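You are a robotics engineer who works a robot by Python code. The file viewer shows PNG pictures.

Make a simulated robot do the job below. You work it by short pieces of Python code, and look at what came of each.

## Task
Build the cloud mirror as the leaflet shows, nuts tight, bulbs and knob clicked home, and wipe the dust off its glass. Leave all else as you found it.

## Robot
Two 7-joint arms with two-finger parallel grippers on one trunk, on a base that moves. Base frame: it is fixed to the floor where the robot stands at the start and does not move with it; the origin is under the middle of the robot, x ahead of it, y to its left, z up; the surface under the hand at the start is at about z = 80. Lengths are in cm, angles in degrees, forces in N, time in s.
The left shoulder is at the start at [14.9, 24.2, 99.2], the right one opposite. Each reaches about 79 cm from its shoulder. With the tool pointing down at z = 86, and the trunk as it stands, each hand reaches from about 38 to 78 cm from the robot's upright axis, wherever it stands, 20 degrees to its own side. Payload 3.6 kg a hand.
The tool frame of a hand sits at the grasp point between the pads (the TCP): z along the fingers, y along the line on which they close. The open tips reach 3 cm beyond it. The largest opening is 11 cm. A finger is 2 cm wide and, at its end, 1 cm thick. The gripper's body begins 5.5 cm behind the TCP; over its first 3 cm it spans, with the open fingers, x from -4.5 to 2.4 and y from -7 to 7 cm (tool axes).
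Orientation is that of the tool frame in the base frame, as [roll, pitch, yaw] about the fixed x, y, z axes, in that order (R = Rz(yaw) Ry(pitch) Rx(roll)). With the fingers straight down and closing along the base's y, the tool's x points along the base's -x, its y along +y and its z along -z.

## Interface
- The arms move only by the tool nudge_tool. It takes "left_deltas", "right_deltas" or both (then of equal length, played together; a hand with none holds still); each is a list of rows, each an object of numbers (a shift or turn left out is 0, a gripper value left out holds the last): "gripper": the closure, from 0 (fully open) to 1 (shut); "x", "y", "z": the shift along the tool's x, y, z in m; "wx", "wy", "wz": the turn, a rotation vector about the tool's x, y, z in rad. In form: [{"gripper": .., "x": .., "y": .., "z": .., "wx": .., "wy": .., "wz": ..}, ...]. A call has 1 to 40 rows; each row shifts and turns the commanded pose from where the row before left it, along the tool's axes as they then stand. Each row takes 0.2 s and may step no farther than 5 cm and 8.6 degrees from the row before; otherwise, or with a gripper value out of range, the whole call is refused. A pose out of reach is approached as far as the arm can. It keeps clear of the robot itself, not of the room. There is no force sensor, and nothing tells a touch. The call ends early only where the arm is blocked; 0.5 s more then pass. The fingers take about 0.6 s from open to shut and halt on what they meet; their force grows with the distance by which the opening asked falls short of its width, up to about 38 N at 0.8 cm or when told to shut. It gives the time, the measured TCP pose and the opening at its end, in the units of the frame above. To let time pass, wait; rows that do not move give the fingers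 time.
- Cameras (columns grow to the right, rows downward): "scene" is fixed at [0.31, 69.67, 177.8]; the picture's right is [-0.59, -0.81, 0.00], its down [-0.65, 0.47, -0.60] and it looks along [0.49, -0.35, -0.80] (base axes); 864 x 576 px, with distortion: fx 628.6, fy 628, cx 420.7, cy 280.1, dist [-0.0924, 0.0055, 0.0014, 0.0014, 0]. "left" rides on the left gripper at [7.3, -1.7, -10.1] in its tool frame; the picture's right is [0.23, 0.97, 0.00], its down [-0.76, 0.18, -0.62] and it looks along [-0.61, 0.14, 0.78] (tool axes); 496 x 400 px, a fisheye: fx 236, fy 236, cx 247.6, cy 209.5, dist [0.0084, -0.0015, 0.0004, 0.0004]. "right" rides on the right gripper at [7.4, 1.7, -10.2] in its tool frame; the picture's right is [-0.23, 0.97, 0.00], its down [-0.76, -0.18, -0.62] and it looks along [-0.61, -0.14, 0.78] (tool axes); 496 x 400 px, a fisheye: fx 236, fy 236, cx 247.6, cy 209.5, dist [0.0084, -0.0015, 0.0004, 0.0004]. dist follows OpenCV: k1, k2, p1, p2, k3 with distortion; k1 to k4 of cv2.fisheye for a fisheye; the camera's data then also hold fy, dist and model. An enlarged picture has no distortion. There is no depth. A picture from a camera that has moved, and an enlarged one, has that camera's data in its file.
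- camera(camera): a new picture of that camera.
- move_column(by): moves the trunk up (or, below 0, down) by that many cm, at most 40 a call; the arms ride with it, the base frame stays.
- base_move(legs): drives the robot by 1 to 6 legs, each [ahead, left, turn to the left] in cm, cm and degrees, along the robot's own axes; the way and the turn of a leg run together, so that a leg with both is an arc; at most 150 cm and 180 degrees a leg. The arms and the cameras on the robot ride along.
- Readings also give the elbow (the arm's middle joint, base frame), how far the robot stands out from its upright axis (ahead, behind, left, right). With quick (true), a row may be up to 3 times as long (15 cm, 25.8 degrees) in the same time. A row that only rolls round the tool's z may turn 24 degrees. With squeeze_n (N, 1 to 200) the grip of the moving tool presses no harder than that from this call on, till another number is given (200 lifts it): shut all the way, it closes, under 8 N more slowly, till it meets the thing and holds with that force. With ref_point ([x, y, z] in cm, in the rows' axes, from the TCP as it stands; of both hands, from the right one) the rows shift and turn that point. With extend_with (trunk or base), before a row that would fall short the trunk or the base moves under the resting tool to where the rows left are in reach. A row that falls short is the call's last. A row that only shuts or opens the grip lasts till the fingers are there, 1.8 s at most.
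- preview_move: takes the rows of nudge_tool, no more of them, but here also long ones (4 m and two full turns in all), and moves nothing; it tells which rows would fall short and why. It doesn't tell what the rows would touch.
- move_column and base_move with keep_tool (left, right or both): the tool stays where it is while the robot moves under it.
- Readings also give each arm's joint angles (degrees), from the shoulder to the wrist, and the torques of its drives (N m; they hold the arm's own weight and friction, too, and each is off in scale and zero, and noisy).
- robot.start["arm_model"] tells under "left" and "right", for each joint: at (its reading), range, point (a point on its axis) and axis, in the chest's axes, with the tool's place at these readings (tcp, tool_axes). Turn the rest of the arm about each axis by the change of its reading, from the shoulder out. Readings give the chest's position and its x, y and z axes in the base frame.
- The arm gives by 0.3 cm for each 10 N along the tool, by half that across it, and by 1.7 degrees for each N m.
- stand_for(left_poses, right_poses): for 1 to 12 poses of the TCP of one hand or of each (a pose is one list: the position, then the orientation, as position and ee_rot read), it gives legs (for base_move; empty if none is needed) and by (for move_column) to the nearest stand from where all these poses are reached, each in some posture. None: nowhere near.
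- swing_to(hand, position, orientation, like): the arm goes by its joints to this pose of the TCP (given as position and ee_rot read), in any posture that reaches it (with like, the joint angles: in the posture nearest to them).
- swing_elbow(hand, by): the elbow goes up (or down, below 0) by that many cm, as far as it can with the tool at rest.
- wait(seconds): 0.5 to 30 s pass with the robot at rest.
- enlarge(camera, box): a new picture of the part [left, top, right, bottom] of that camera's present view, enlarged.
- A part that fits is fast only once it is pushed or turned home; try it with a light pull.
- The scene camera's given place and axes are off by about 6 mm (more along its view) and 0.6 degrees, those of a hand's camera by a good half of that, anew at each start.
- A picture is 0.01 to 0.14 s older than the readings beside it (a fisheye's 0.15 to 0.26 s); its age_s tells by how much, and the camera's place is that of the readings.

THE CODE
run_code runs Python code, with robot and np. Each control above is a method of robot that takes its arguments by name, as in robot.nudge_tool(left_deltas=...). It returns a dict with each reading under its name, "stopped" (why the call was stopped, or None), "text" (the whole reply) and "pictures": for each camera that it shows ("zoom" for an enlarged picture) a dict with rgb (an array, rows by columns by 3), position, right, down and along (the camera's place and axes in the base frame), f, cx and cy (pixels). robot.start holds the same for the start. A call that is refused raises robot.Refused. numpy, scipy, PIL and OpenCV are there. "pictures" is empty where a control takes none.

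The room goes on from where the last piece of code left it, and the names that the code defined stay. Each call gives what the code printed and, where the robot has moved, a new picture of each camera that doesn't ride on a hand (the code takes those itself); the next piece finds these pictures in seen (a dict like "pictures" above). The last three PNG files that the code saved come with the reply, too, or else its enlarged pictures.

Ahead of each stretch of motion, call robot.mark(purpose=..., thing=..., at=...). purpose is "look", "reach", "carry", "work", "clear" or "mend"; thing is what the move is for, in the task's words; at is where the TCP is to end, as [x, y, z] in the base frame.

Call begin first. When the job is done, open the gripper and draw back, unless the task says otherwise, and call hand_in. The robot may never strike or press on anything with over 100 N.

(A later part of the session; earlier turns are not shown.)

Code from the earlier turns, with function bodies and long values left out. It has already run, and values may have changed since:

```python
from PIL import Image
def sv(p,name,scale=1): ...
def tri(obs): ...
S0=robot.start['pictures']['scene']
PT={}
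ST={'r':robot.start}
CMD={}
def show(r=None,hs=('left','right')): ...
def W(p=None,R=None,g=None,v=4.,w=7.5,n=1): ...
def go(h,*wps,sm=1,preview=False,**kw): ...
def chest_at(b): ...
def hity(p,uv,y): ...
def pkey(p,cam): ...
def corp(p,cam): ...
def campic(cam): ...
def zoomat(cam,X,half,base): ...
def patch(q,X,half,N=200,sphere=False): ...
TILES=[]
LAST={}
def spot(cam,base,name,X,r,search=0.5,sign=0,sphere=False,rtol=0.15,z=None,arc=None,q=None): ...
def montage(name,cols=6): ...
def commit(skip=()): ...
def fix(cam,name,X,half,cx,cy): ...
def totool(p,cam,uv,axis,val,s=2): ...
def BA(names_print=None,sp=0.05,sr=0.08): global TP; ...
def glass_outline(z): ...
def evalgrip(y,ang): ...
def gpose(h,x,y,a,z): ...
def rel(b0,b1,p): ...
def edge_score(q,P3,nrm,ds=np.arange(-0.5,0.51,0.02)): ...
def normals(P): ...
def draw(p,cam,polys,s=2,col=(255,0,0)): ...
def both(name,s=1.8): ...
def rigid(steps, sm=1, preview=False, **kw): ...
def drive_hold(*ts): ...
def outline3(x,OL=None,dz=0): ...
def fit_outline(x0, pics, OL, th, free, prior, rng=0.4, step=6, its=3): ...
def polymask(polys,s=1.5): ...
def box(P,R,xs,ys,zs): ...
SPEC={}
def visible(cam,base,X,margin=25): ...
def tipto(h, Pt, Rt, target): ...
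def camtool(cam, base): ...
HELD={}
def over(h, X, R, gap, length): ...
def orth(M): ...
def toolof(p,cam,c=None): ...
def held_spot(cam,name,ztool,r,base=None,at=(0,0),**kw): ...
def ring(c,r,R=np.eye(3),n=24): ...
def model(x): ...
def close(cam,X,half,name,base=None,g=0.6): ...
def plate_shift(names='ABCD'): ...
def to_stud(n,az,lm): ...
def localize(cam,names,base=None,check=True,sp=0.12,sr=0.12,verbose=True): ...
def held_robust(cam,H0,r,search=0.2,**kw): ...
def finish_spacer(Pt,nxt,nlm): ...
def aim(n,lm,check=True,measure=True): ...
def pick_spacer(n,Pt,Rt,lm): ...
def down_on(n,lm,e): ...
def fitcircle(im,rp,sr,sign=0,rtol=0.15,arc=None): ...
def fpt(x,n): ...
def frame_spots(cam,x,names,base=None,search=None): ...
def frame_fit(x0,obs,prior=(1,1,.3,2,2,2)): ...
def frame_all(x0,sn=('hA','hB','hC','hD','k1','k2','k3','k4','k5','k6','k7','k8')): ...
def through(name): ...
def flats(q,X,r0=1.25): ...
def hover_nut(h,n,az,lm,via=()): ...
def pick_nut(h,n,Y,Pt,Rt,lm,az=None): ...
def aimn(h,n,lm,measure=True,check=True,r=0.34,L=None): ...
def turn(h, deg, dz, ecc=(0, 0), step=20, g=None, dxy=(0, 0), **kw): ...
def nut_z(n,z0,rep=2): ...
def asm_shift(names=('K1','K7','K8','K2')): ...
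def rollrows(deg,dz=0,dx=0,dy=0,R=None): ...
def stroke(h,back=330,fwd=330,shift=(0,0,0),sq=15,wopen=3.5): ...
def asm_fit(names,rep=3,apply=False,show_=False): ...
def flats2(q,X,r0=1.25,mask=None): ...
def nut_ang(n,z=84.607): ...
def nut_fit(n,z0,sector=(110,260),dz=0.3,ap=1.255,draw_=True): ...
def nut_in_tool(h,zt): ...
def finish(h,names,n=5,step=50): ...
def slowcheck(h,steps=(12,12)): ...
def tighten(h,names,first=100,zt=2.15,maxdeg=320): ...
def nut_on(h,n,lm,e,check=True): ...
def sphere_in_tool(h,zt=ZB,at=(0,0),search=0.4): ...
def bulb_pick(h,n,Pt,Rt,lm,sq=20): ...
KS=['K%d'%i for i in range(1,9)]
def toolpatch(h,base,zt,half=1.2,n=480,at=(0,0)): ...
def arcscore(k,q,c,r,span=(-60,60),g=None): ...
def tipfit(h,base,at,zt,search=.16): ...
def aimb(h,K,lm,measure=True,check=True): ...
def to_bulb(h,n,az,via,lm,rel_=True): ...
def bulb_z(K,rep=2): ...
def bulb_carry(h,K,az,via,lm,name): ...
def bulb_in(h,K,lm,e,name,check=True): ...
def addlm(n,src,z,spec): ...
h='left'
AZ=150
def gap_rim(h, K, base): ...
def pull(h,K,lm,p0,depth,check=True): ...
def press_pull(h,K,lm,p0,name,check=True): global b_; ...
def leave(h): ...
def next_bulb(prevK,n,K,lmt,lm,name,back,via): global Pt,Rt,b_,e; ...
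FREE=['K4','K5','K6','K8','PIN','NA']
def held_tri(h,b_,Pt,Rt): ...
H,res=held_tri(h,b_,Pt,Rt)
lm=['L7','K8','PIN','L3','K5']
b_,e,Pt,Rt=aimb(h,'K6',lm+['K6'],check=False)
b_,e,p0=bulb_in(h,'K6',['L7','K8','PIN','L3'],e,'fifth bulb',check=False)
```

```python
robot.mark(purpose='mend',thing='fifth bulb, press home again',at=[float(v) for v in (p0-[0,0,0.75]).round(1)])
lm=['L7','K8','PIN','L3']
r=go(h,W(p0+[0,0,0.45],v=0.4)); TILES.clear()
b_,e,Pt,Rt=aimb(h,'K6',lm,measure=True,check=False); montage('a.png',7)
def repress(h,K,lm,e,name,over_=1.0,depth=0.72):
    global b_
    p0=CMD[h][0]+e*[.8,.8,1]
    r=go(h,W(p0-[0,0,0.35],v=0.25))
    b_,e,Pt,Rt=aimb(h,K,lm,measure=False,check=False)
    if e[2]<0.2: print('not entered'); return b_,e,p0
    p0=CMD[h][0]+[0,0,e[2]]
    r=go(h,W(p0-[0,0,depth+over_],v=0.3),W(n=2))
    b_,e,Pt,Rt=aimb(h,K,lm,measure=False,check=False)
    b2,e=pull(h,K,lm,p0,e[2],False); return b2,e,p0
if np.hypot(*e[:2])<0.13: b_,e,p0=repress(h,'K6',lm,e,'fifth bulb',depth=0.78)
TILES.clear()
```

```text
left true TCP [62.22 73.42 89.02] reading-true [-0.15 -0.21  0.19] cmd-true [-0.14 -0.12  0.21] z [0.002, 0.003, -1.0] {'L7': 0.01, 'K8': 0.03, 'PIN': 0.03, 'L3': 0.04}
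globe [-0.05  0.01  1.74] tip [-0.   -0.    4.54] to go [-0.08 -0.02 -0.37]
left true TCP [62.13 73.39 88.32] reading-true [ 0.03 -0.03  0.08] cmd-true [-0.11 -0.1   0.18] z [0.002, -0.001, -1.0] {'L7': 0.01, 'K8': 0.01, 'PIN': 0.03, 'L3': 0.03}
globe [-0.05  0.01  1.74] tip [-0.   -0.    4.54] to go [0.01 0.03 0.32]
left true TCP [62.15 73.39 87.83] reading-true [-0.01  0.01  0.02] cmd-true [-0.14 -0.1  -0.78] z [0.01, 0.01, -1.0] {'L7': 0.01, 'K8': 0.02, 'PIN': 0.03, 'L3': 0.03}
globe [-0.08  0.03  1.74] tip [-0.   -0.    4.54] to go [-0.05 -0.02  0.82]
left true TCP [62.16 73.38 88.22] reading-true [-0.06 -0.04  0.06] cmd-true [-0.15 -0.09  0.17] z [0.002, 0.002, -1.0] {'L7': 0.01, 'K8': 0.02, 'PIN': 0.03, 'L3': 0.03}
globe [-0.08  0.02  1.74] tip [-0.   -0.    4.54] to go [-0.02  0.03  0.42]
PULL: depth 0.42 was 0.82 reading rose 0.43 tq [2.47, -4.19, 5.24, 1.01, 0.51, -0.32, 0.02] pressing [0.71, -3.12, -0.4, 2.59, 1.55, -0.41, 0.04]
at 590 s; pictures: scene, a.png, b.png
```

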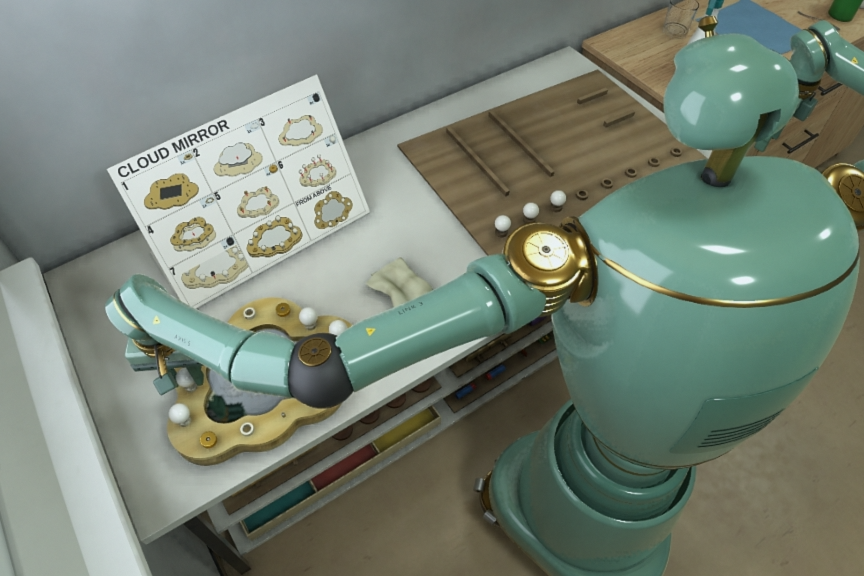

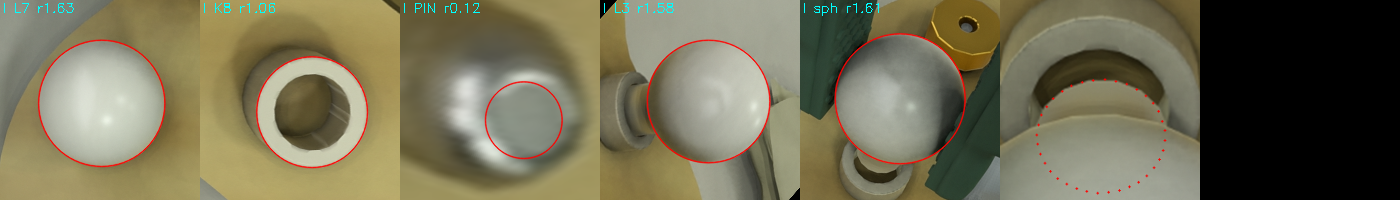

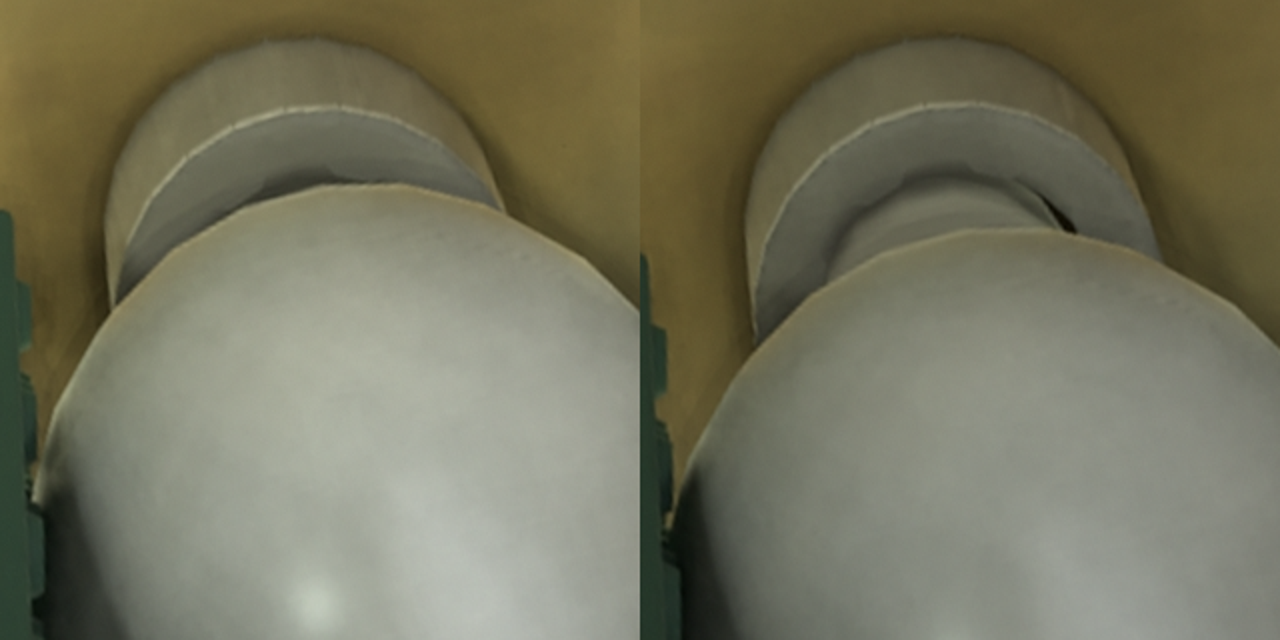

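```python
robot.mark(purpose='mend',thing='fifth bulb, press home again',at=[float(v) for v in (p0-[0,0,0.8]).round(1)])
r=go(h,W(p0+[0,0,1.6],v=0.7),W(n=1),squeeze_n=30); TILES.clear(); show(r,[h])
b_,Pt,Rt=localize(h,lm+['K5','K6'],check=False); LAST.clear()
H,res=held_tri(h,b_,Pt,Rt); print(H,res)
b_,e,Pt,Rt=aimb(h,'K6',lm+['K5','K6'],measure=True,check=False); montage('a.png',8)
close('scene',PT['K6']+[0,0,2],2.5,'b.png',S0); close(h,PT['K6'],1.5,'c.png',b_)
```

```text
t 590.8 stopped None base [15.05, 8.69, -21.2]
  left [62.09 73.28 90.34] az 150.1 z [-0.002, 0.001, -1.0] w 2.95 q [109.7, 107.7, -96.8, 60.8, 122.6, -107.9, -20.9] elb [37.54, 58.49, 109.76] tq [2.34, -3.8, 6.05, 1.18, 0.45, -0.39, 0.06]
left true TCP [62.18 73.35 90.25] reading-true [-0.09 -0.07  0.09] cmd-true [-0.16 -0.06  0.17] z [0.003, 0.002, -1.0] {'L7': 0.01, 'K8': 0.02, 'PIN': 0.03, 'L3': 0.02, 'K5': 0.01, 'K6': 0.02}
[ 0.12 -0.03  1.47] [0.02, 0.02]
left true TCP [62.18 73.35 90.25] reading-true [-0.09 -0.07  0.09] cmd-true [-0.16 -0.06  0.17] z [0.003, 0.002, -1.0] {'L7': 0.01, 'K8': 0.02, 'PIN': 0.03, 'L3': 0.02, 'K5': 0.01, 'K6': 0.02}
globe [-0.09  0.02  1.74] tip [-0.02 -0.01  4.54] to go [-0.05  0.07 -1.61]
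at 591 s; pictures: scene, a.png, b.png, c.png
```

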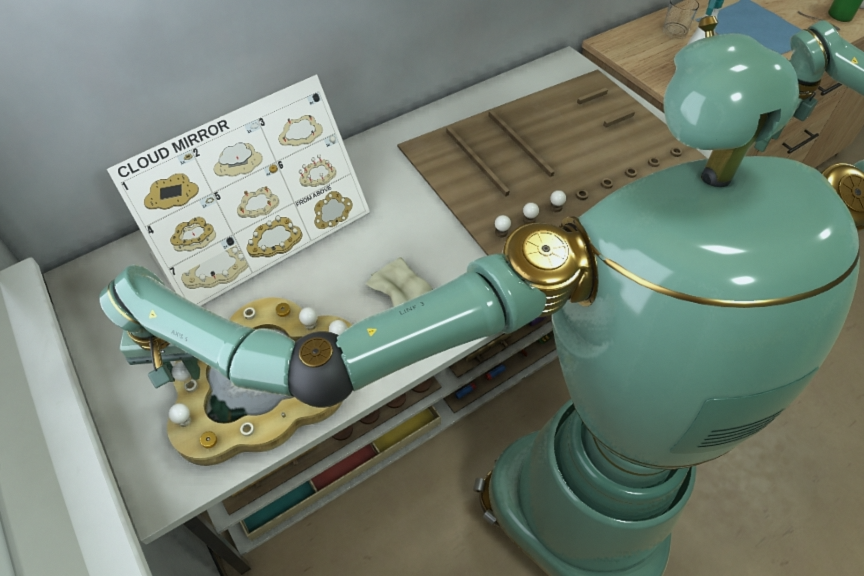

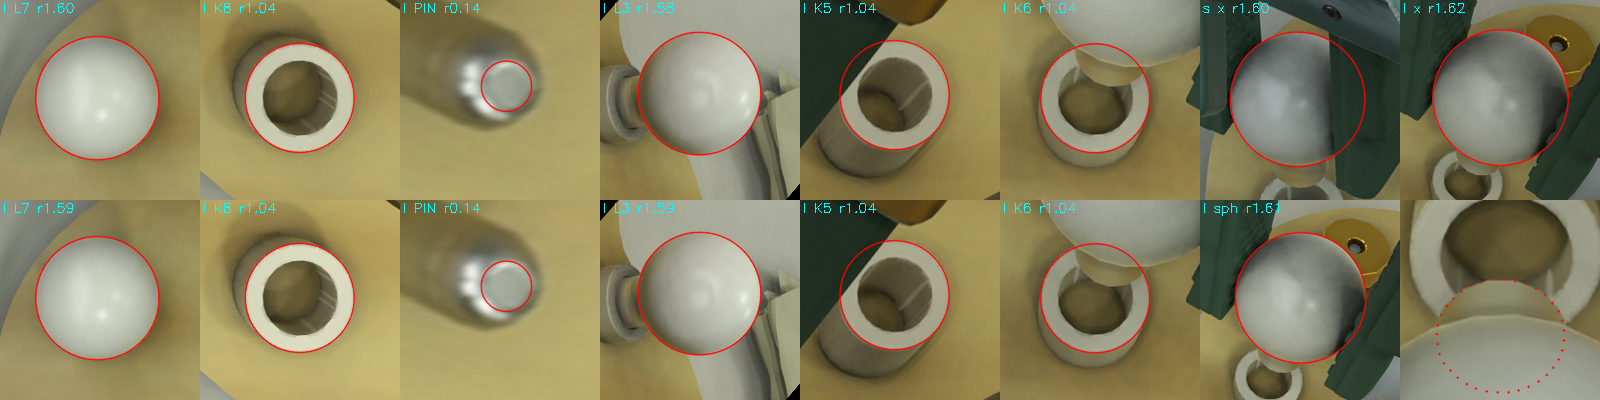

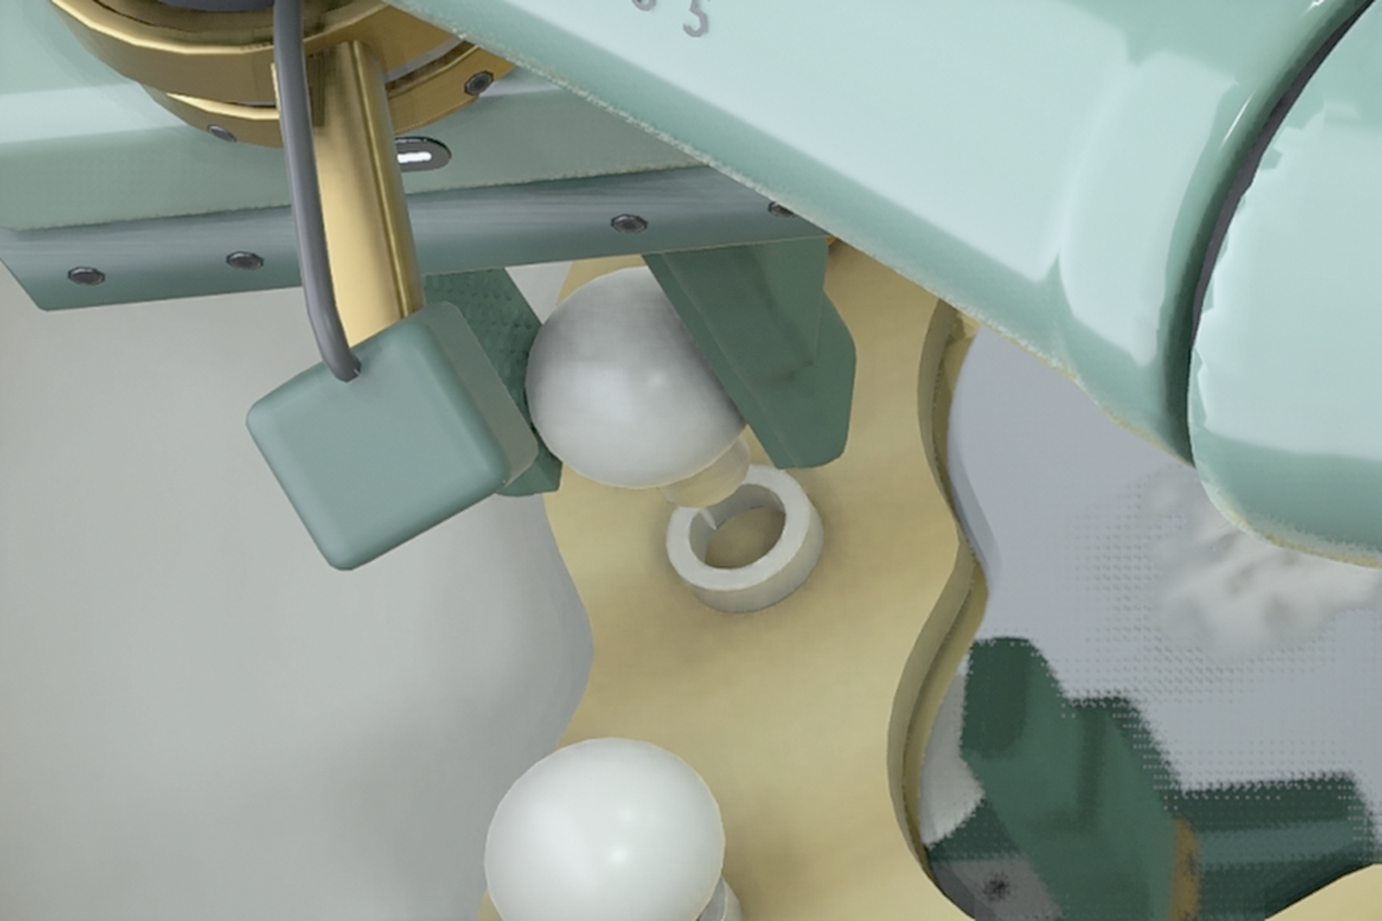

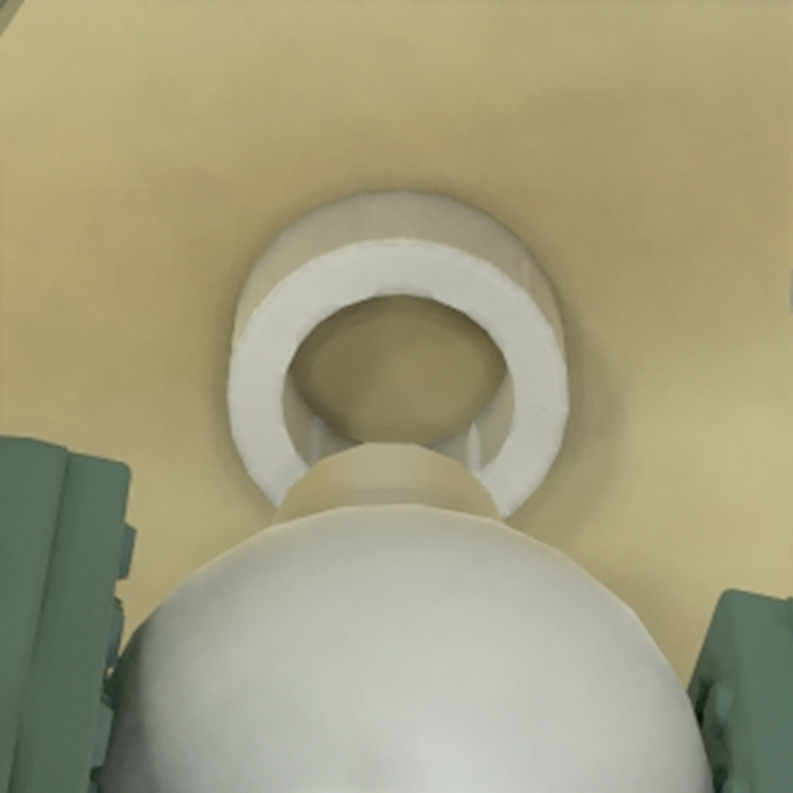

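```python
HELD[h]=np.array([0.03,0,1.6]); TILES.clear()
b_,e,Pt,Rt=aimb(h,'K6',lm+['K5','K6'],measure=True,check=False)
r=go(h,W(CMD[h][0]+e*[.9,.9,1]+[0,0,0.33],v=0.5))
b_,e,Pt,Rt=aimb(h,'K6',lm,measure=False,check=False)
if np.hypot(*e[:2])<0.13: b_,e,p0=repress(h,'K6',lm,e,'fifth bulb',over_=1.35,depth=0.68)
TILES.clear()
```

```text
left true TCP [62.18 73.35 90.25] reading-true [-0.09 -0.07  0.09] cmd-true [-0.16 -0.06  0.17] z [0.003, 0.002, -1.0] {'L7': 0.01, 'K8': 0.02, 'PIN': 0.03, 'L3': 0.02, 'K5': 0.01, 'K6': 0.02}
globe [-0.  -0.   1.6] tip [ 0.05 -0.03  4.4 ] to go [ 0.02  0.05 -1.74]
left true TCP [62.17 73.46 88.93] reading-true [ 0.05 -0.11 -0.03] cmd-true [-0.14 -0.12  0.08] z [0.002, 0.001, -1.0] {'L7': 0.01, 'K8': 0.0, 'PIN': 0.02, 'L3': 0.02}
globe [ 0.  -0.   1.6] tip [ 0.05 -0.03  4.4 ] to go [ 0.02 -0.04 -0.42]
left true TCP [62.2  73.38 88.07] reading-true [0.01 0.03 0.06] cmd-true [-0.14 -0.07  0.17] z [0.003, 0.003, -1.0] {'L7': 0.01, 'K8': 0.02, 'PIN': 0.03, 'L3': 0.03}
globe [ 0.01 -0.    1.6 ] tip [ 0.05 -0.03  4.4 ] to go [-0.    0.02  0.44]
left true TCP [62.16 73.39 87.78] reading-true [-0.03 -0.12  0.01] cmd-true [-0.11 -0.08 -1.13] z [0.01, 0.01, -1.0] {'L7': 0.01, 'K8': 0.01, 'PIN': 0.02, 'L3': 0.02}
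globe [0.   0.01 1.6 ] tip [ 0.05 -0.03  4.4 ] to go [ 0.   -0.01  0.73]
left true TCP [62.17 73.38 88.15] reading-true [0.14 0.01 0.06] cmd-true [-0.12 -0.08  0.18] z [0.003, 0.001, -1.0] {'L7': 0.01, 'K8': 0.01, 'PIN': 0.03, 'L3': 0.03}
globe [ 0.01 -0.    1.6 ] tip [ 0.05 -0.03  4.4 ] to go [0.02 0.03 0.36]
PULL: depth 0.36 was 0.73 reading rose 0.42 tq [2.67, -4.93, 5.34, 1.1, 0.44, -0.37, 0.0] pressing [-0.19, -3.1, -2.09, 3.35, 1.77, 0.04, 0.02]
at 598 s; pictures: scene, b.png
```

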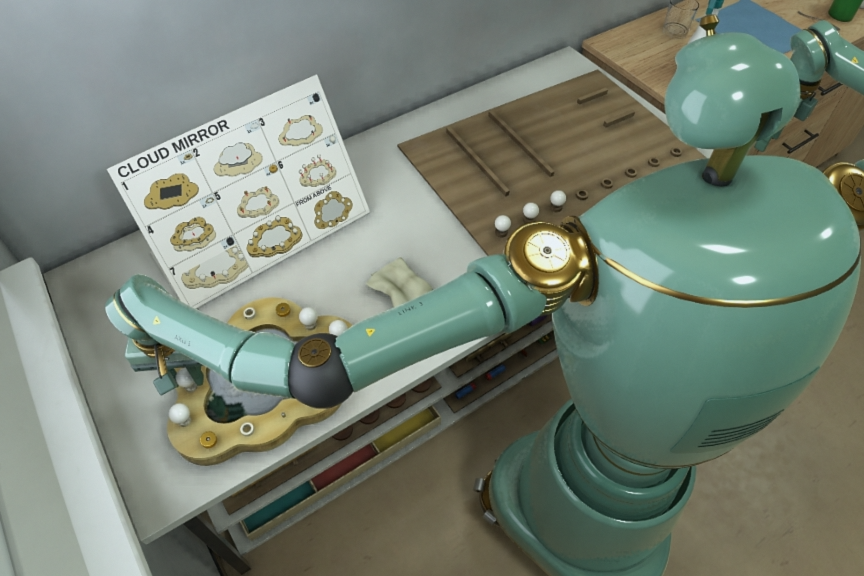

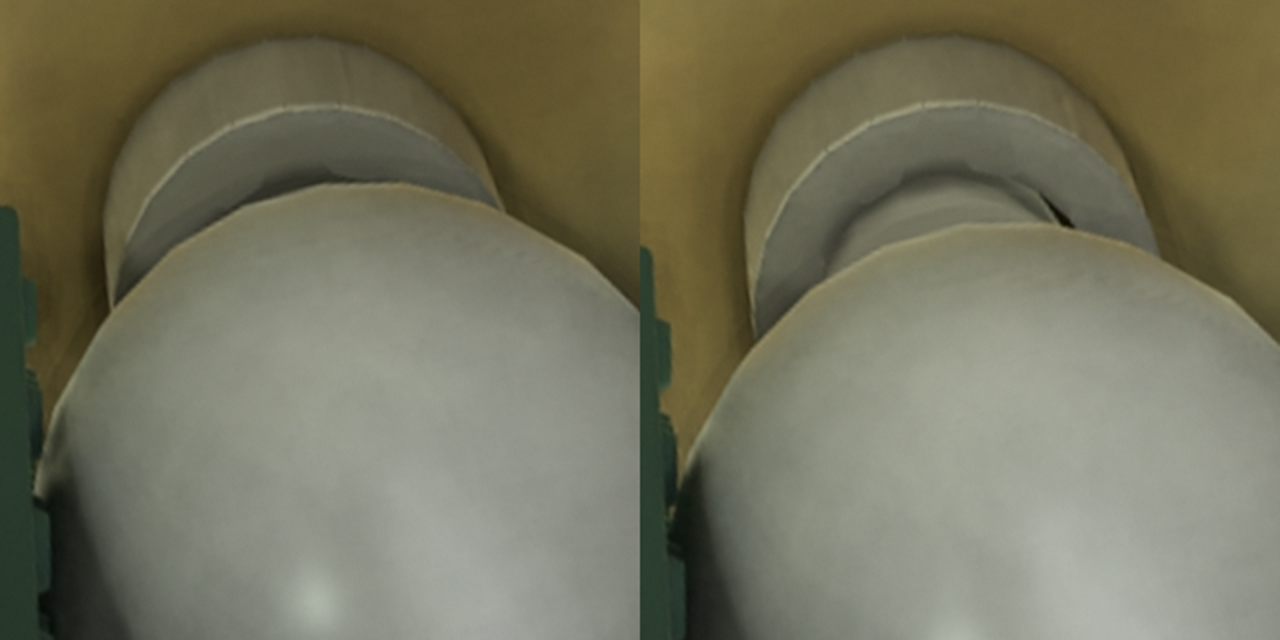

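```python
def pull(h,K,lm,p0,depth,check=True,up=0.38):
    z0=ST['r'][h+'_position'][2]; tq0=ST['r'][h+'_joint torques']; a=gap_rim(h,K,b_)
    r=go(h,W(p0-[0,0,depth+0.1],v=0.4),W(p0-[0,0,depth-up],v=0.12),W(n=2))
    b2,e,Pt,Rt=aimb(h,K,lm,measure=False,check=check); print('PULL: depth',round(e[2],2),'was',round(depth,2),'reading rose',round(r[h+'_position'][2]-z0,2),'tq',r[h+'_joint torques'],'pressing',tq0)
    Image.fromarray(np.hstack([a,gap_rim(h,K,b2)])).resize((1280,640)).save('b.png'); return b2,e
robot.mark(purpose='mend',thing='fifth bulb, press home again',at=[float(v) for v in (p0-[0,0,0.7]).round(1)])
r=go(h,W(p0+[0,0,1.6],v=0.7),W(p0+[0,0,0.3],v=0.5)); TILES.clear()
b_,e,Pt,Rt=aimb(h,'K6',lm,measure=False,check=False)
if np.hypot(*e[:2])<0.13:
    p0=CMD[h][0]+e*[.8,.8,1]
    r=go(h,W(p0-[0,0,0.35],v=0.25)); b_,e,Pt,Rt=aimb(h,'K6',lm,measure=False,check=False); print('free',r[h+'_joint torques'])
    if e[2]>0.2:
        p0=CMD[h][0]+[0,0,e[2]]
        r=go(h,W(p0-[0,0,0.68+1.1],v=0.3),W(n=2))
        b_,e,Pt,Rt=aimb(h,'K6',lm,measure=False,check=False)
        b2,e=pull(h,'K6',lm,p0,0.69,False,up=0.14)
TILES.clear()
```

```text
left true TCP [62.17 73.33 88.83] reading-true [0.   0.01 0.07] cmd-true [-0.11 -0.02  0.14] z [0.002, 0.002, -1.0] {'L7': 0.02, 'K8': 0.01, 'PIN': 0.02, 'L3': 0.03}
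globe [-0.01  0.    1.6 ] tip [ 0.05 -0.03  4.4 ] to go [ 0.03  0.08 -0.32]
left true TCP [62.23 73.42 88.2 ] reading-true [-0.05 -0.08  0.03] cmd-true [-0.16 -0.05  0.1 ] z [0.001, 0.0, -1.0] {'L7': 0.01, 'K8': 0.01, 'PIN': 0.02, 'L3': 0.03}
globe [ 0.01 -0.    1.6 ] tip [ 0.05 -0.03  4.4 ] to go [-0.03 -0.01  0.31]
free [3.23, -4.12, 5.51, 1.41, 0.36, -0.25, 0.02]
left true TCP [62.16 73.4  87.74] reading-true [-0.09 -0.06  0.07] cmd-true [-0.08 -0.03 -0.91] z [0.009, 0.008, -1.0] {'L7': 0.02, 'K8': 0.01, 'PIN': 0.02, 'L3': 0.03}
globe [-0.   0.   1.6] tip [ 0.05 -0.03  4.4 ] to go [ 0.   -0.02  0.77]
left true TCP [62.17 73.4  87.78] reading-true [-0.09 -0.04  0.04] cmd-true [-0.09 -0.03  0.28] z [0.007, 0.008, -1.0] {'L7': 0.01, 'K8': 0.02, 'PIN': 0.02, 'L3': 0.04}
globe [-0.   0.   1.6] tip [ 0.05 -0.03  4.4 ] to go [ 0.   -0.02  0.73]
PULL: depth 0.73 was 0.69 reading rose 0.01 tq [3.15, -5.34, 6.43, 0.75, 0.22, -0.16, 0.02] pressing [0.19, -2.57, -1.36, 2.17, 1.25, -0.09, 0.08]
at 605 s; pictures: scene, b.png
```

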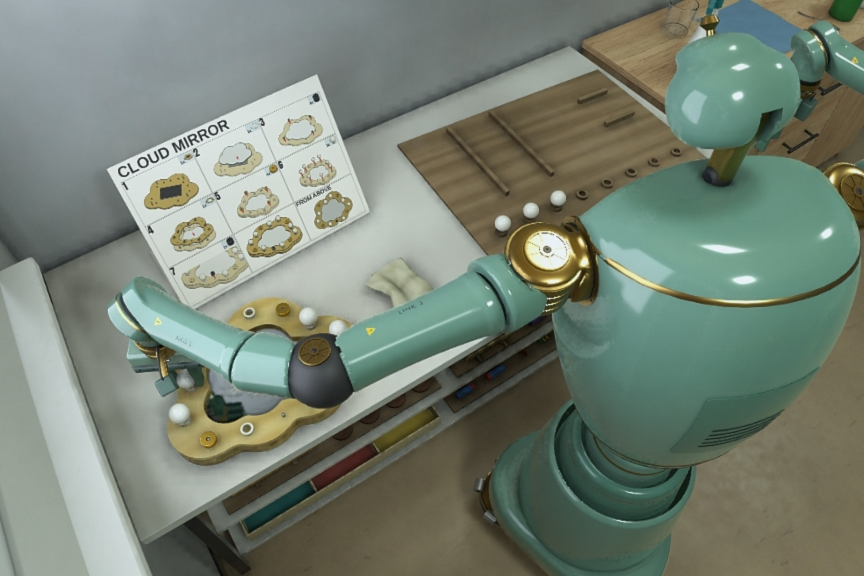

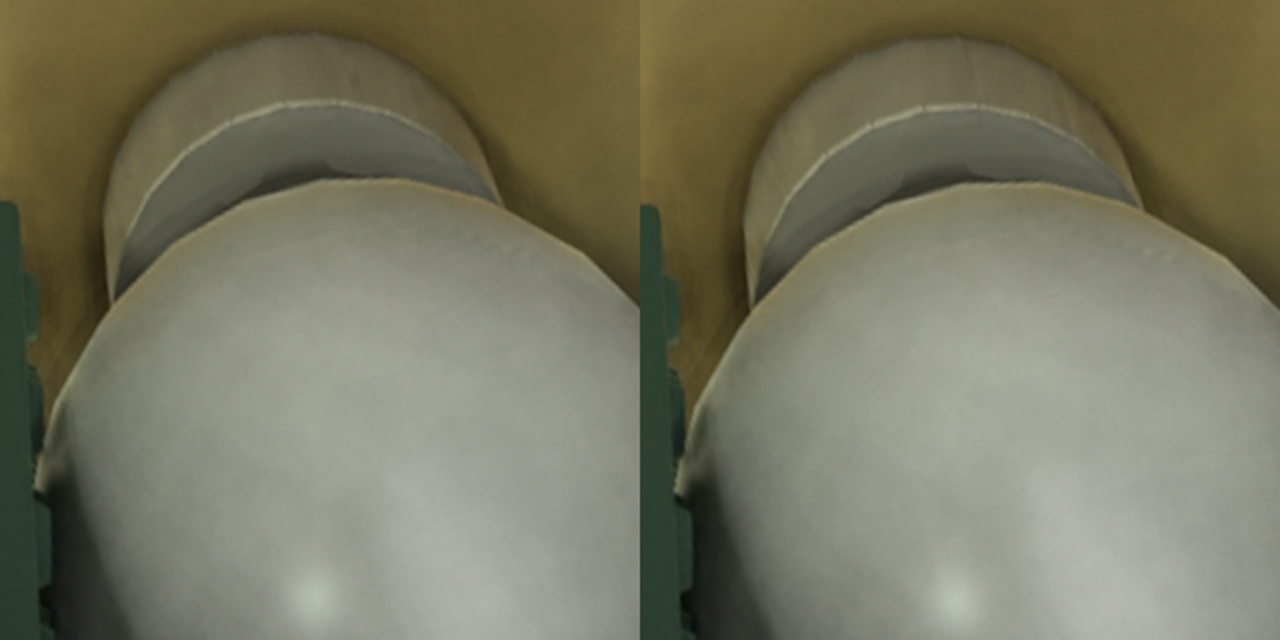

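```python
a=gap_rim(h,'K6',b2)
r=go(h,W(CMD[h][0]+[0,0,0.08],v=0.04),W(n=2))
b3,e,Pt,Rt=aimb(h,'K6',lm,measure=False,check=False); print(r[h+'_position'],r[h+'_joint torques'])
Image.fromarray(np.hstack([a,gap_rim(h,'K6',b3)])).resize((1280,640)).save('b.png'); TILES.clear()
```

```text
left true TCP [62.17 73.4  87.78] reading-true [-0.09 -0.04  0.04] cmd-true [-0.1  -0.03  0.36] z [0.006, 0.008, -1.0] {'L7': 0.01, 'K8': 0.02, 'PIN': 0.02, 'L3': 0.03}
globe [-0.  -0.   1.6] tip [ 0.05 -0.03  4.4 ] to go [ 0.01 -0.02  0.73]
[62.08, 73.36, 87.82] [3.01, -5.28, 6.79, 0.59, 0.15, -0.16, -0.01]
at 606 s; pictures: scene, b.png
```

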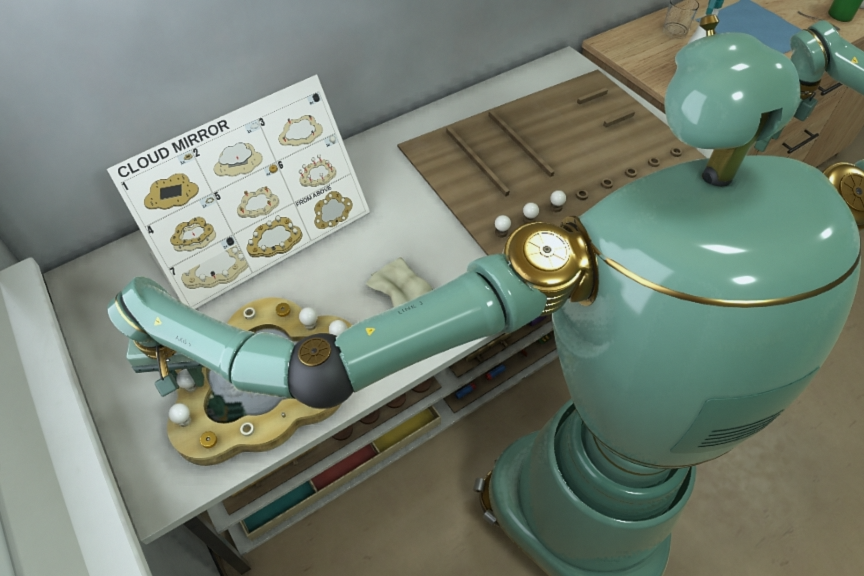

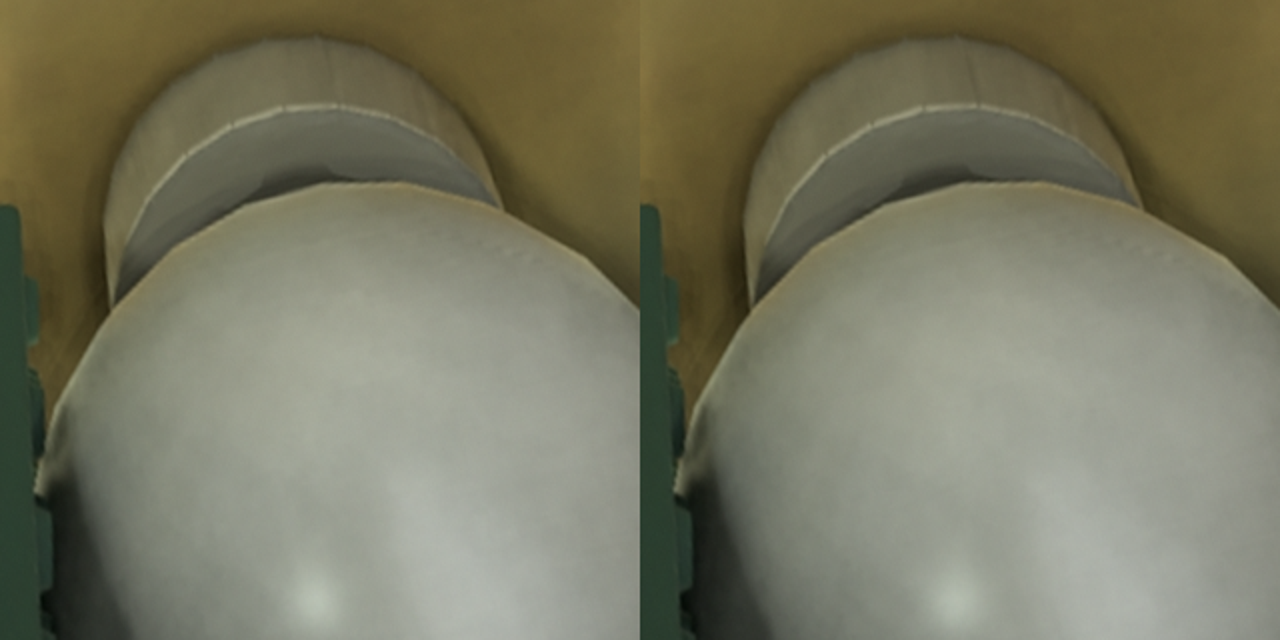

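```python
def press_pull(h,K,lm,p0,name,check=True):
    global b_
    robot.mark(purpose='work',thing=name+', press home and pull lightly',at=[float(v) for v in (p0-[0,0,0.7]).round(1)])
    print('free tq',ST['r'][h+'_joint torques'])
    r=go(h,W(p0-[0,0,1.65],v=0.3),W(n=1))
    b_,e,Pt,Rt=aimb(h,K,lm,measure=False,check=check)
    if e[2]<0.53: print('not home'); return b_,e,p0
    b2,e=pull(h,K,lm,p0,e[2]-0.04,check,up=0.17); return b2,e,p0
def leave(h): 
    P=CMD[h][0]; return [W(P-[0,0,0.15],g=4.8,n=3),W(P+[0,0,3.8],v=2)]
for i in (4,5,6):
    X=np.r_[PT['b%d'%i][:2],81.46]; SPEC['H%d'%i]=dict(r=0.85,rtol=.1,search=.35); PT['H%d'%i]=X
TILES.clear()
for i in (4,5,6): print(i,spot('scene',S0,'H',PT['H%d'%i],**SPEC['H%d'%i])-PT['H%d'%i], spot('scene',S0,'H',PT['H%d'%i],1.3,rtol=.1,search=.35)-PT['H%d'%i])
LAST.clear(); montage('c.png',6)
FREE=['K4','K5','K8','PIN','NA','ND']
next_bulb('K6','b3','K8',['b1','b2'],['L7','L6','ND','NC','PIN','L1','K5','K4'],'sixth bulb',[W([62.5,66,94.5]),W([63,50,94.5]),W([63.5,27,94.5]),W([61,10,94.5])],[W([61,10,94.5]),W([63.5,27,94.5]),W([59,49,94.5])])
```

```text
4 [0.   0.03 0.  ] [-0.02  0.05  0.  ]
5 [0. 0. 0.] [-0.01  0.03  0.  ]
6 [ 0.   -0.02  0.  ] [-0.02  0.01  0.  ]
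t 613.0 stopped None base [15.05, 8.69, -21.2]
  left [57.49 -6.57 89.42] az 150.1 z [-0.002, -0.001, -1.0] w 4.77 q [97.6, 16.4, -90.2, 102.0, 120.1, -108.6, 111.9] elb [62.96, 21.94, 108.91] tq [16.02, -1.7, 6.5, 1.14, 0.3, -0.19, -0.07]
left true TCP [57.5  -6.47 89.38] reading-true [-0.01 -0.1   0.04] cmd-true [-0.2  -0.1  -0.01] z [-0.001, 0.001, -1.0] {'b1': 0.01, 'b2': 0.0, 'b3': 0.01}
mirror dx,dy,deg [-0.24  0.13 -1.7 ] {'K4': [0.0, -0.0], 'K5': [-0.0, 0.0], 'K8': [-0.02, 0.01], 'PIN': [0.01, 0.0], 'NA': [-0.0, 0.0], 'ND': [0.01, -0.02]}
K6 bulb [86.308, 0.021]
left true TCP [57.23 -6.61 85.32] reading-true [ 0.03 -0.06  0.1 ] cmd-true [-0.12 -0.07  0.04] z [0.0, 0.0, -1.0] {'b1': 0.01, 'b2': 0.01}
before closing: by place [-0.05  0.06  1.75] seen [-0.05  0.07  1.75]
left true TCP [57.28 -6.6  85.31] reading-true [-0.06  0.02 -0.07] cmd-true [-0.1  -0.04  0.05] z [-0.002, 0.001, -1.0] {'b1': 0.0, 'b2': 0.01}
w 3.03 held [ 0.04 -0.    1.74] by place [-0.01  0.04  1.74]
t 624.0 stopped None base [15.05, 8.7, -21.2]
  left [49.52 69.15 90.13] az 150.1 z [-0.004, 0.0, -1.0] w 3.03 q [117.0, 134.3, -94.1, 93.8, 121.1, -119.9, -8.6] elb [23.52, 57.07, 106.31] tq [-1.61, -4.37, 6.44, 2.63, 0.37, -0.27, 0.01]
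left true TCP [49.45 69.3  90.27] reading-true [ 0.07 -0.15 -0.14] cmd-true [ 0.   -0.11 -0.02] z [-0.001, 0.001, -1.0] {'L7': 0.01, 'ND': 0.02, 'PIN': 0.02, 'L1': 0.02, 'K8': 0.01}
globe [0.01 0.02 1.74] tip [ 0.06 -0.    4.54] to go [ 0.03 -0.12 -1.62]
at 624 s; pictures: scene, c.png, a.png, b.png
```

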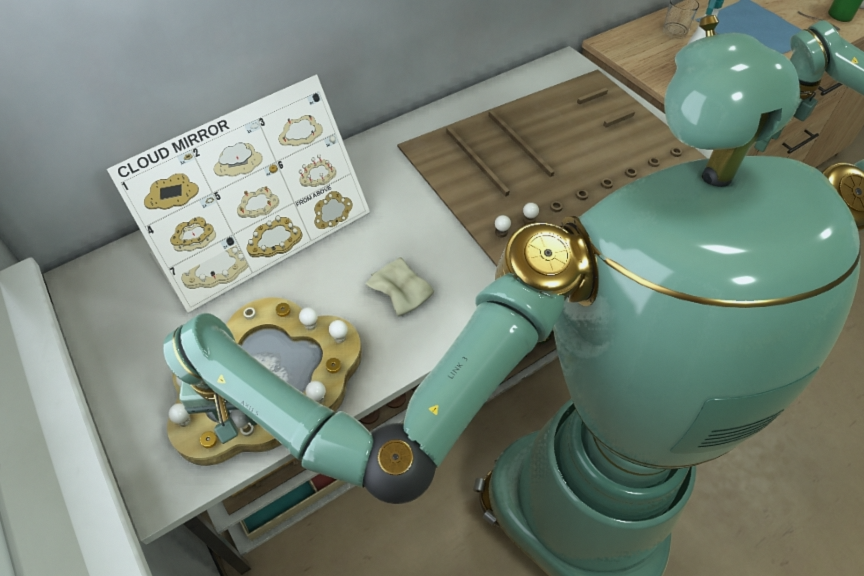

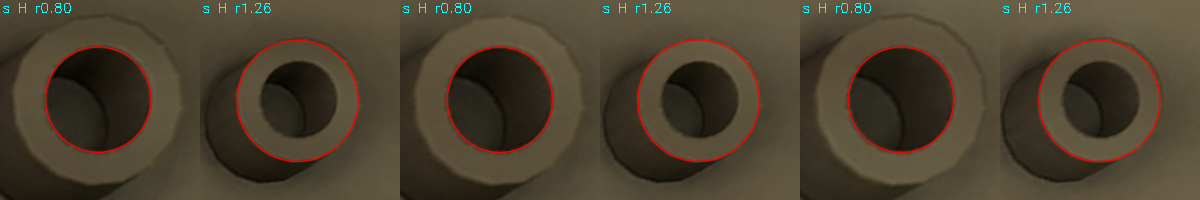

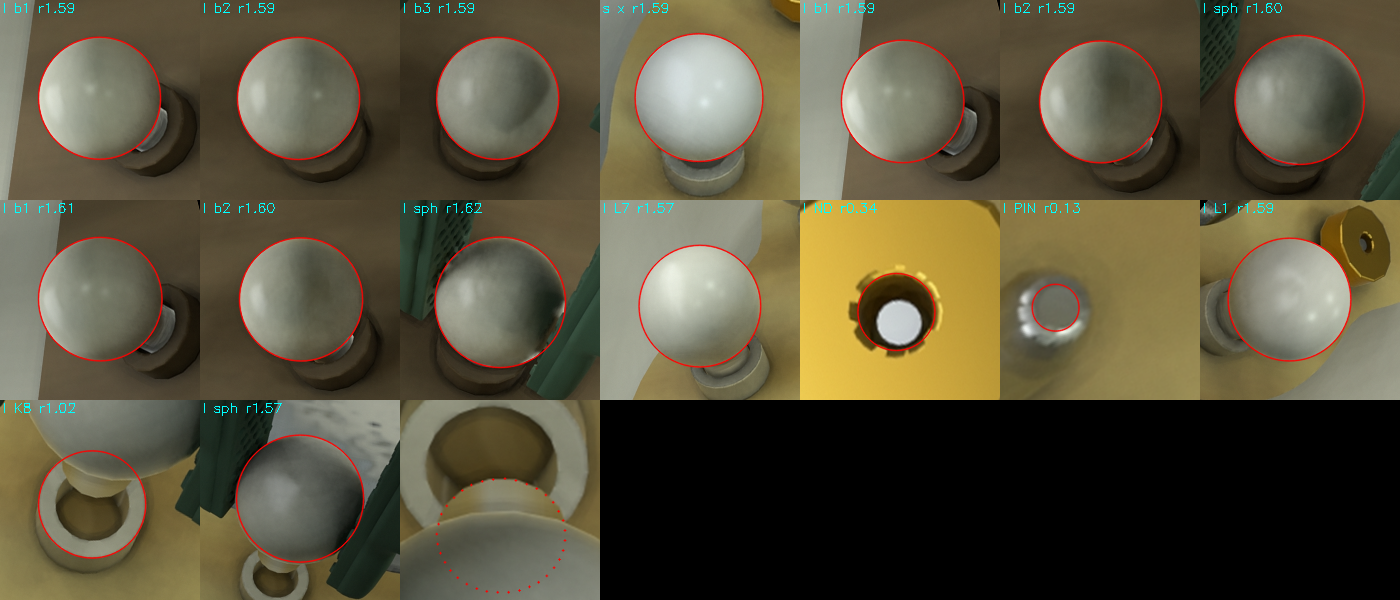

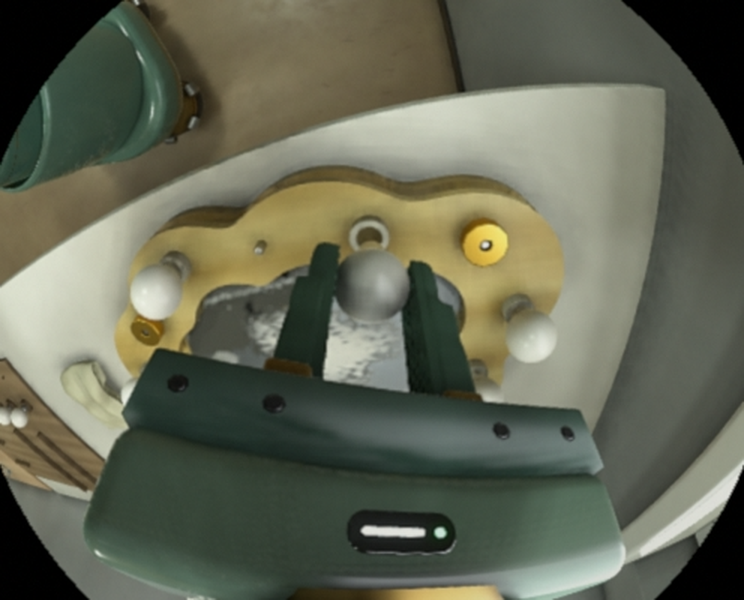

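```python
TILES.clear(); print({n:PT[n][2].round(3) for n in KS})
b_,e,p0=bulb_in(h,'K8',['L7','ND','PIN','L1'],e,'sixth bulb',check=False); TILES.clear()
```

```text
{'K1': np.float64(84.101), 'K2': np.float64(84.11), 'K3': np.float64(84.11), 'K4': np.float64(84.102), 'K5': np.float64(84.11), 'K6': np.float64(84.11), 'K7': np.float64(84.106), 'K8': np.float64(84.106)}
left true TCP [49.54 69.17 88.9 ] reading-true [ 0.08 -0.1  -0.1 ] cmd-true [-0.06 -0.09  0.05] z [-0.002, -0.001, -1.0] {'L7': 0.02, 'ND': 0.04, 'PIN': 0.02, 'L1': 0.01}
globe [ 0.1  -0.    1.74] tip [ 0.06 -0.    4.54] to go [-0.06  0.01 -0.26]
left true TCP [49.51 69.19 88.42] reading-true [-0.08 -0.08 -0.08] cmd-true [-0.09 -0.09 -0.07] z [-0.002, -0.0, -1.0] {'L7': 0.01, 'ND': 0.01, 'PIN': 0.01, 'L1': 0.01}
globe [ 0.1  -0.    1.74] tip [ 0.06 -0.    4.54] to go [-0.03 -0.01  0.23]
free tq [-1.7, -5.31, 6.69, 2.69, 0.32, -0.2, 0.02]
left true TCP [49.46 69.15 87.87] reading-true [-0.04 -0.05  0.06] cmd-true [-0.03 -0.05 -0.94] z [0.003, 0.009, -1.0] {'L7': 0.0, 'ND': 0.01, 'PIN': 0.01, 'L1': 0.01}
globe [0.05 0.02 1.74] tip [ 0.06 -0.    4.54] to go [ 0.   -0.01  0.77]
left true TCP [49.46 69.17 87.86] reading-true [-0.03 -0.05  0.06] cmd-true [-0.03 -0.08  0.16] z [0.001, 0.005, -1.0] {'L7': 0.01, 'ND': 0.0, 'PIN': 0.01, 'L1': 0.01}
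globe [0.04 0.01 1.74] tip [ 0.06 -0.    4.54] to go [ 0.01 -0.01  0.79]
PULL: depth 0.79 was 0.73 reading rose -0.01 tq [-1.94, -6.61, 7.26, 2.63, 0.22, -0.36, -0.05] pressing [-1.12, -3.29, -0.64, 2.17, 1.16, 0.22, -0.07]
at 630 s; pictures: scene, b.png
```

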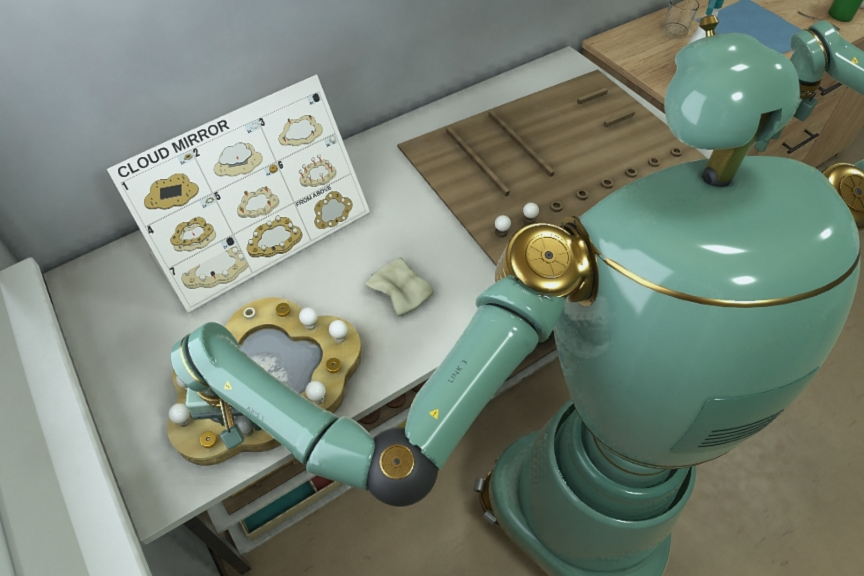

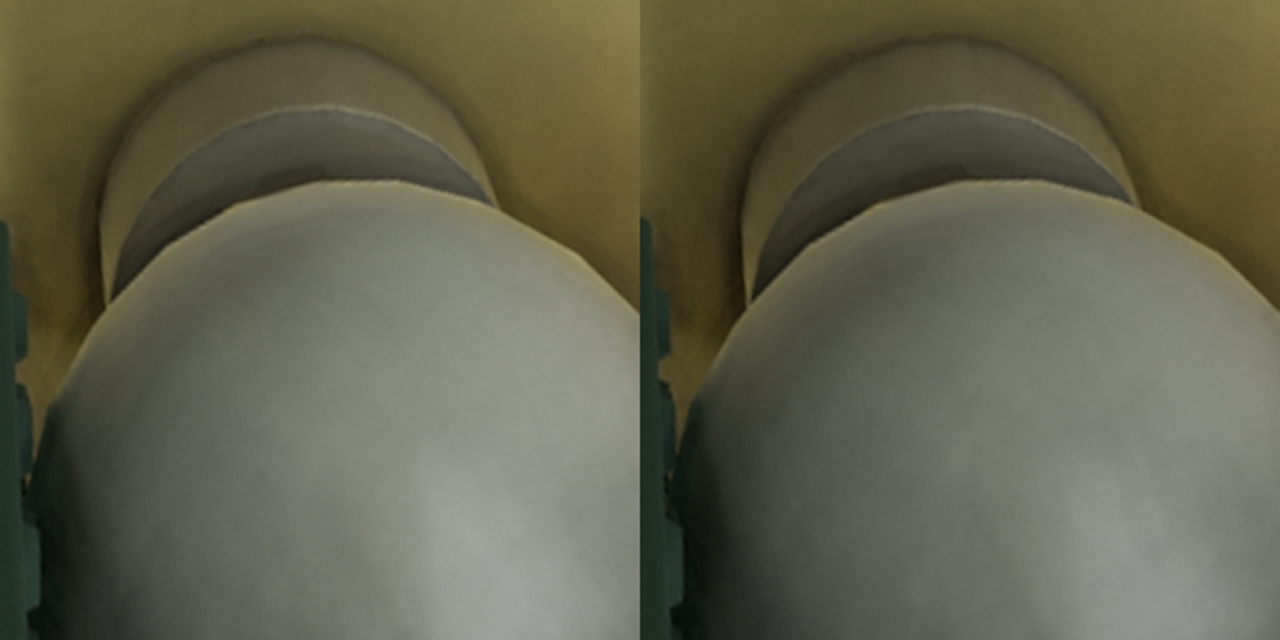

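```python
lm=['L7','ND','PIN','L1']
r=go(h,W(CMD[h][0]+[0,0,0.06],v=0.06),W(n=2))
b3,e,Pt,Rt=aimb(h,'K8',lm,measure=False,check=False); print(r[h+'_position'],r[h+'_joint torques']); TILES.clear()
for i in (2,3,4,5,6):
    SPEC['H%d'%i]=dict(r=0.8,rtol=.05,search=.35); PT['H%d'%i]=np.r_[PT['b%d'%i][:2],81.46]
for i in (3,4,5): PT['H%d'%i]=spot('scene',S0,'H',PT['H%d'%i],**SPEC['H%d'%i])
LAST.clear()
def press_pull(h,K,lm,p0,name,check=True):
    global b_
    robot.mark(purpose='work',thing=name+', press home and pull lightly',at=[float(v) for v in (p0-[0,0,0.7]).round(1)])
    print('free tq',ST['r'][h+'_joint torques'])
    r=go(h,W(p0-[0,0,1.65],v=0.3),W(n=1))
    b_,e,Pt,Rt=aimb(h,K,lm,measure=False,check=check)
    if e[2]<0.53: print('not home'); return b_,e,p0
    b2,e=pull(h,K,lm,p0,e[2]-0.02,check,up=0.21); return b2,e,p0
if e[2]>0.72:
    FREE=['K4','K5','PIN','NA','ND','NB','NC']
    next_bulb('K8','b2','K5',['b1','H3','H4'],['L7','L6','L8','NC','NB','PIN','L1','L3','K4'],'seventh bulb',[W([52,63,94.5]),W([59,49,94.5]),W([63.5,27,94.5]),W([61.5,14,94.5])],[W([61.5,14,94.5]),W([63.5,27,94.5]),W([65.5,46,94.5])])
```

```text
left true TCP [49.47 69.18 87.86] reading-true [-0.03 -0.06  0.08] cmd-true [-0.04 -0.08  0.21] z [-0.0, 0.005, -1.0] {'L7': 0.01, 'ND': 0.01, 'PIN': 0.01, 'L1': 0.0}
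globe [0.04 0.01 1.74] tip [ 0.06 -0.    4.54] to go [ 0.   -0.02  0.79]
[49.44, 69.12, 87.94] [-1.83, -7.06, 7.95, 2.63, 0.24, -0.25, -0.01]
t 638.1 stopped None base [15.05, 8.69, -21.2]
  left [58.21  0.37 89.36] az 150.2 z [-0.001, -0.002, -1.0] w 4.79 q [96.5, 29.2, -88.9, 114.6, 120.1, -110.1, 112.4] elb [63.57, 29.01, 108.57] tq [15.04, -1.07, 6.54, 1.93, 0.32, -0.27, 0.01]
left true TCP [58.16  0.46 89.45] reading-true [ 0.05 -0.09 -0.09] cmd-true [-0.09 -0.07 -0.07] z [-0.0, -0.002, -1.0] {'b1': 0.02, 'H3': 0.01, 'H4': 0.01, 'b2': 0.0}
mirror dx,dy,deg [-0.24  0.14 -1.73] {'K4': [-0.0, -0.0], 'K5': [-0.0, 0.01], 'PIN': [0.01, -0.0], 'NA': [-0.01, -0.0], 'ND': [-0.0, -0.02], 'NB': [-0.01, 0.01], 'NC': [0.02, 0.01]}
K8 bulb [86.212, 0.003]
left true TCP [58.06  0.39 85.35] reading-true [-0.09 -0.19  0.06] cmd-true [-0.08 -0.07 -0.04] z [0.002, -0.001, -1.0] {'b1': 0.01, 'H3': 0.01, 'H4': 0.0}
before closing: by place [-0.    0.    1.77] seen [-0.   -0.    1.77]
left true TCP [58.12  0.36 85.3 ] reading-true [-0.11 -0.12  0.12] cmd-true [-0.15 -0.04  0.  ] z [0.001, 0.0, -1.0] {'b1': 0.0, 'H3': 0.01, 'H4': 0.01}
w 3.0 held [0.12 0.01 1.73] by place [ 0.06 -0.    1.73]
t 648.2 stopped None base [15.05, 8.7, -21.2]
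  left [67.65 64.32 90.13] az 150.2 z [-0.002, -0.001, -1.0] w 3.0 q [99.5, 103.4, -92.7, 75.3, 124.0, -102.6, -4.9] elb [39.33, 58.08, 111.98] tq [4.5, 0.16, 6.09, 0.94, 0.29, -0.26, 0.02]
left true TCP [67.55 64.47 90.17] reading-true [ 0.1  -0.15 -0.04] cmd-true [-0.09 -0.18  0.07] z [-0.0, -0.0, -1.0] {'L6': 0.03, 'NC': 0.01, 'NB': 0.01, 'L3': 0.01, 'K5': 0.02}
globe [0.09 0.02 1.73] tip [0.07 0.   4.53] to go [-0.13 -0.14 -1.53]
at 648 s; pictures: scene, a.png, b.png
```

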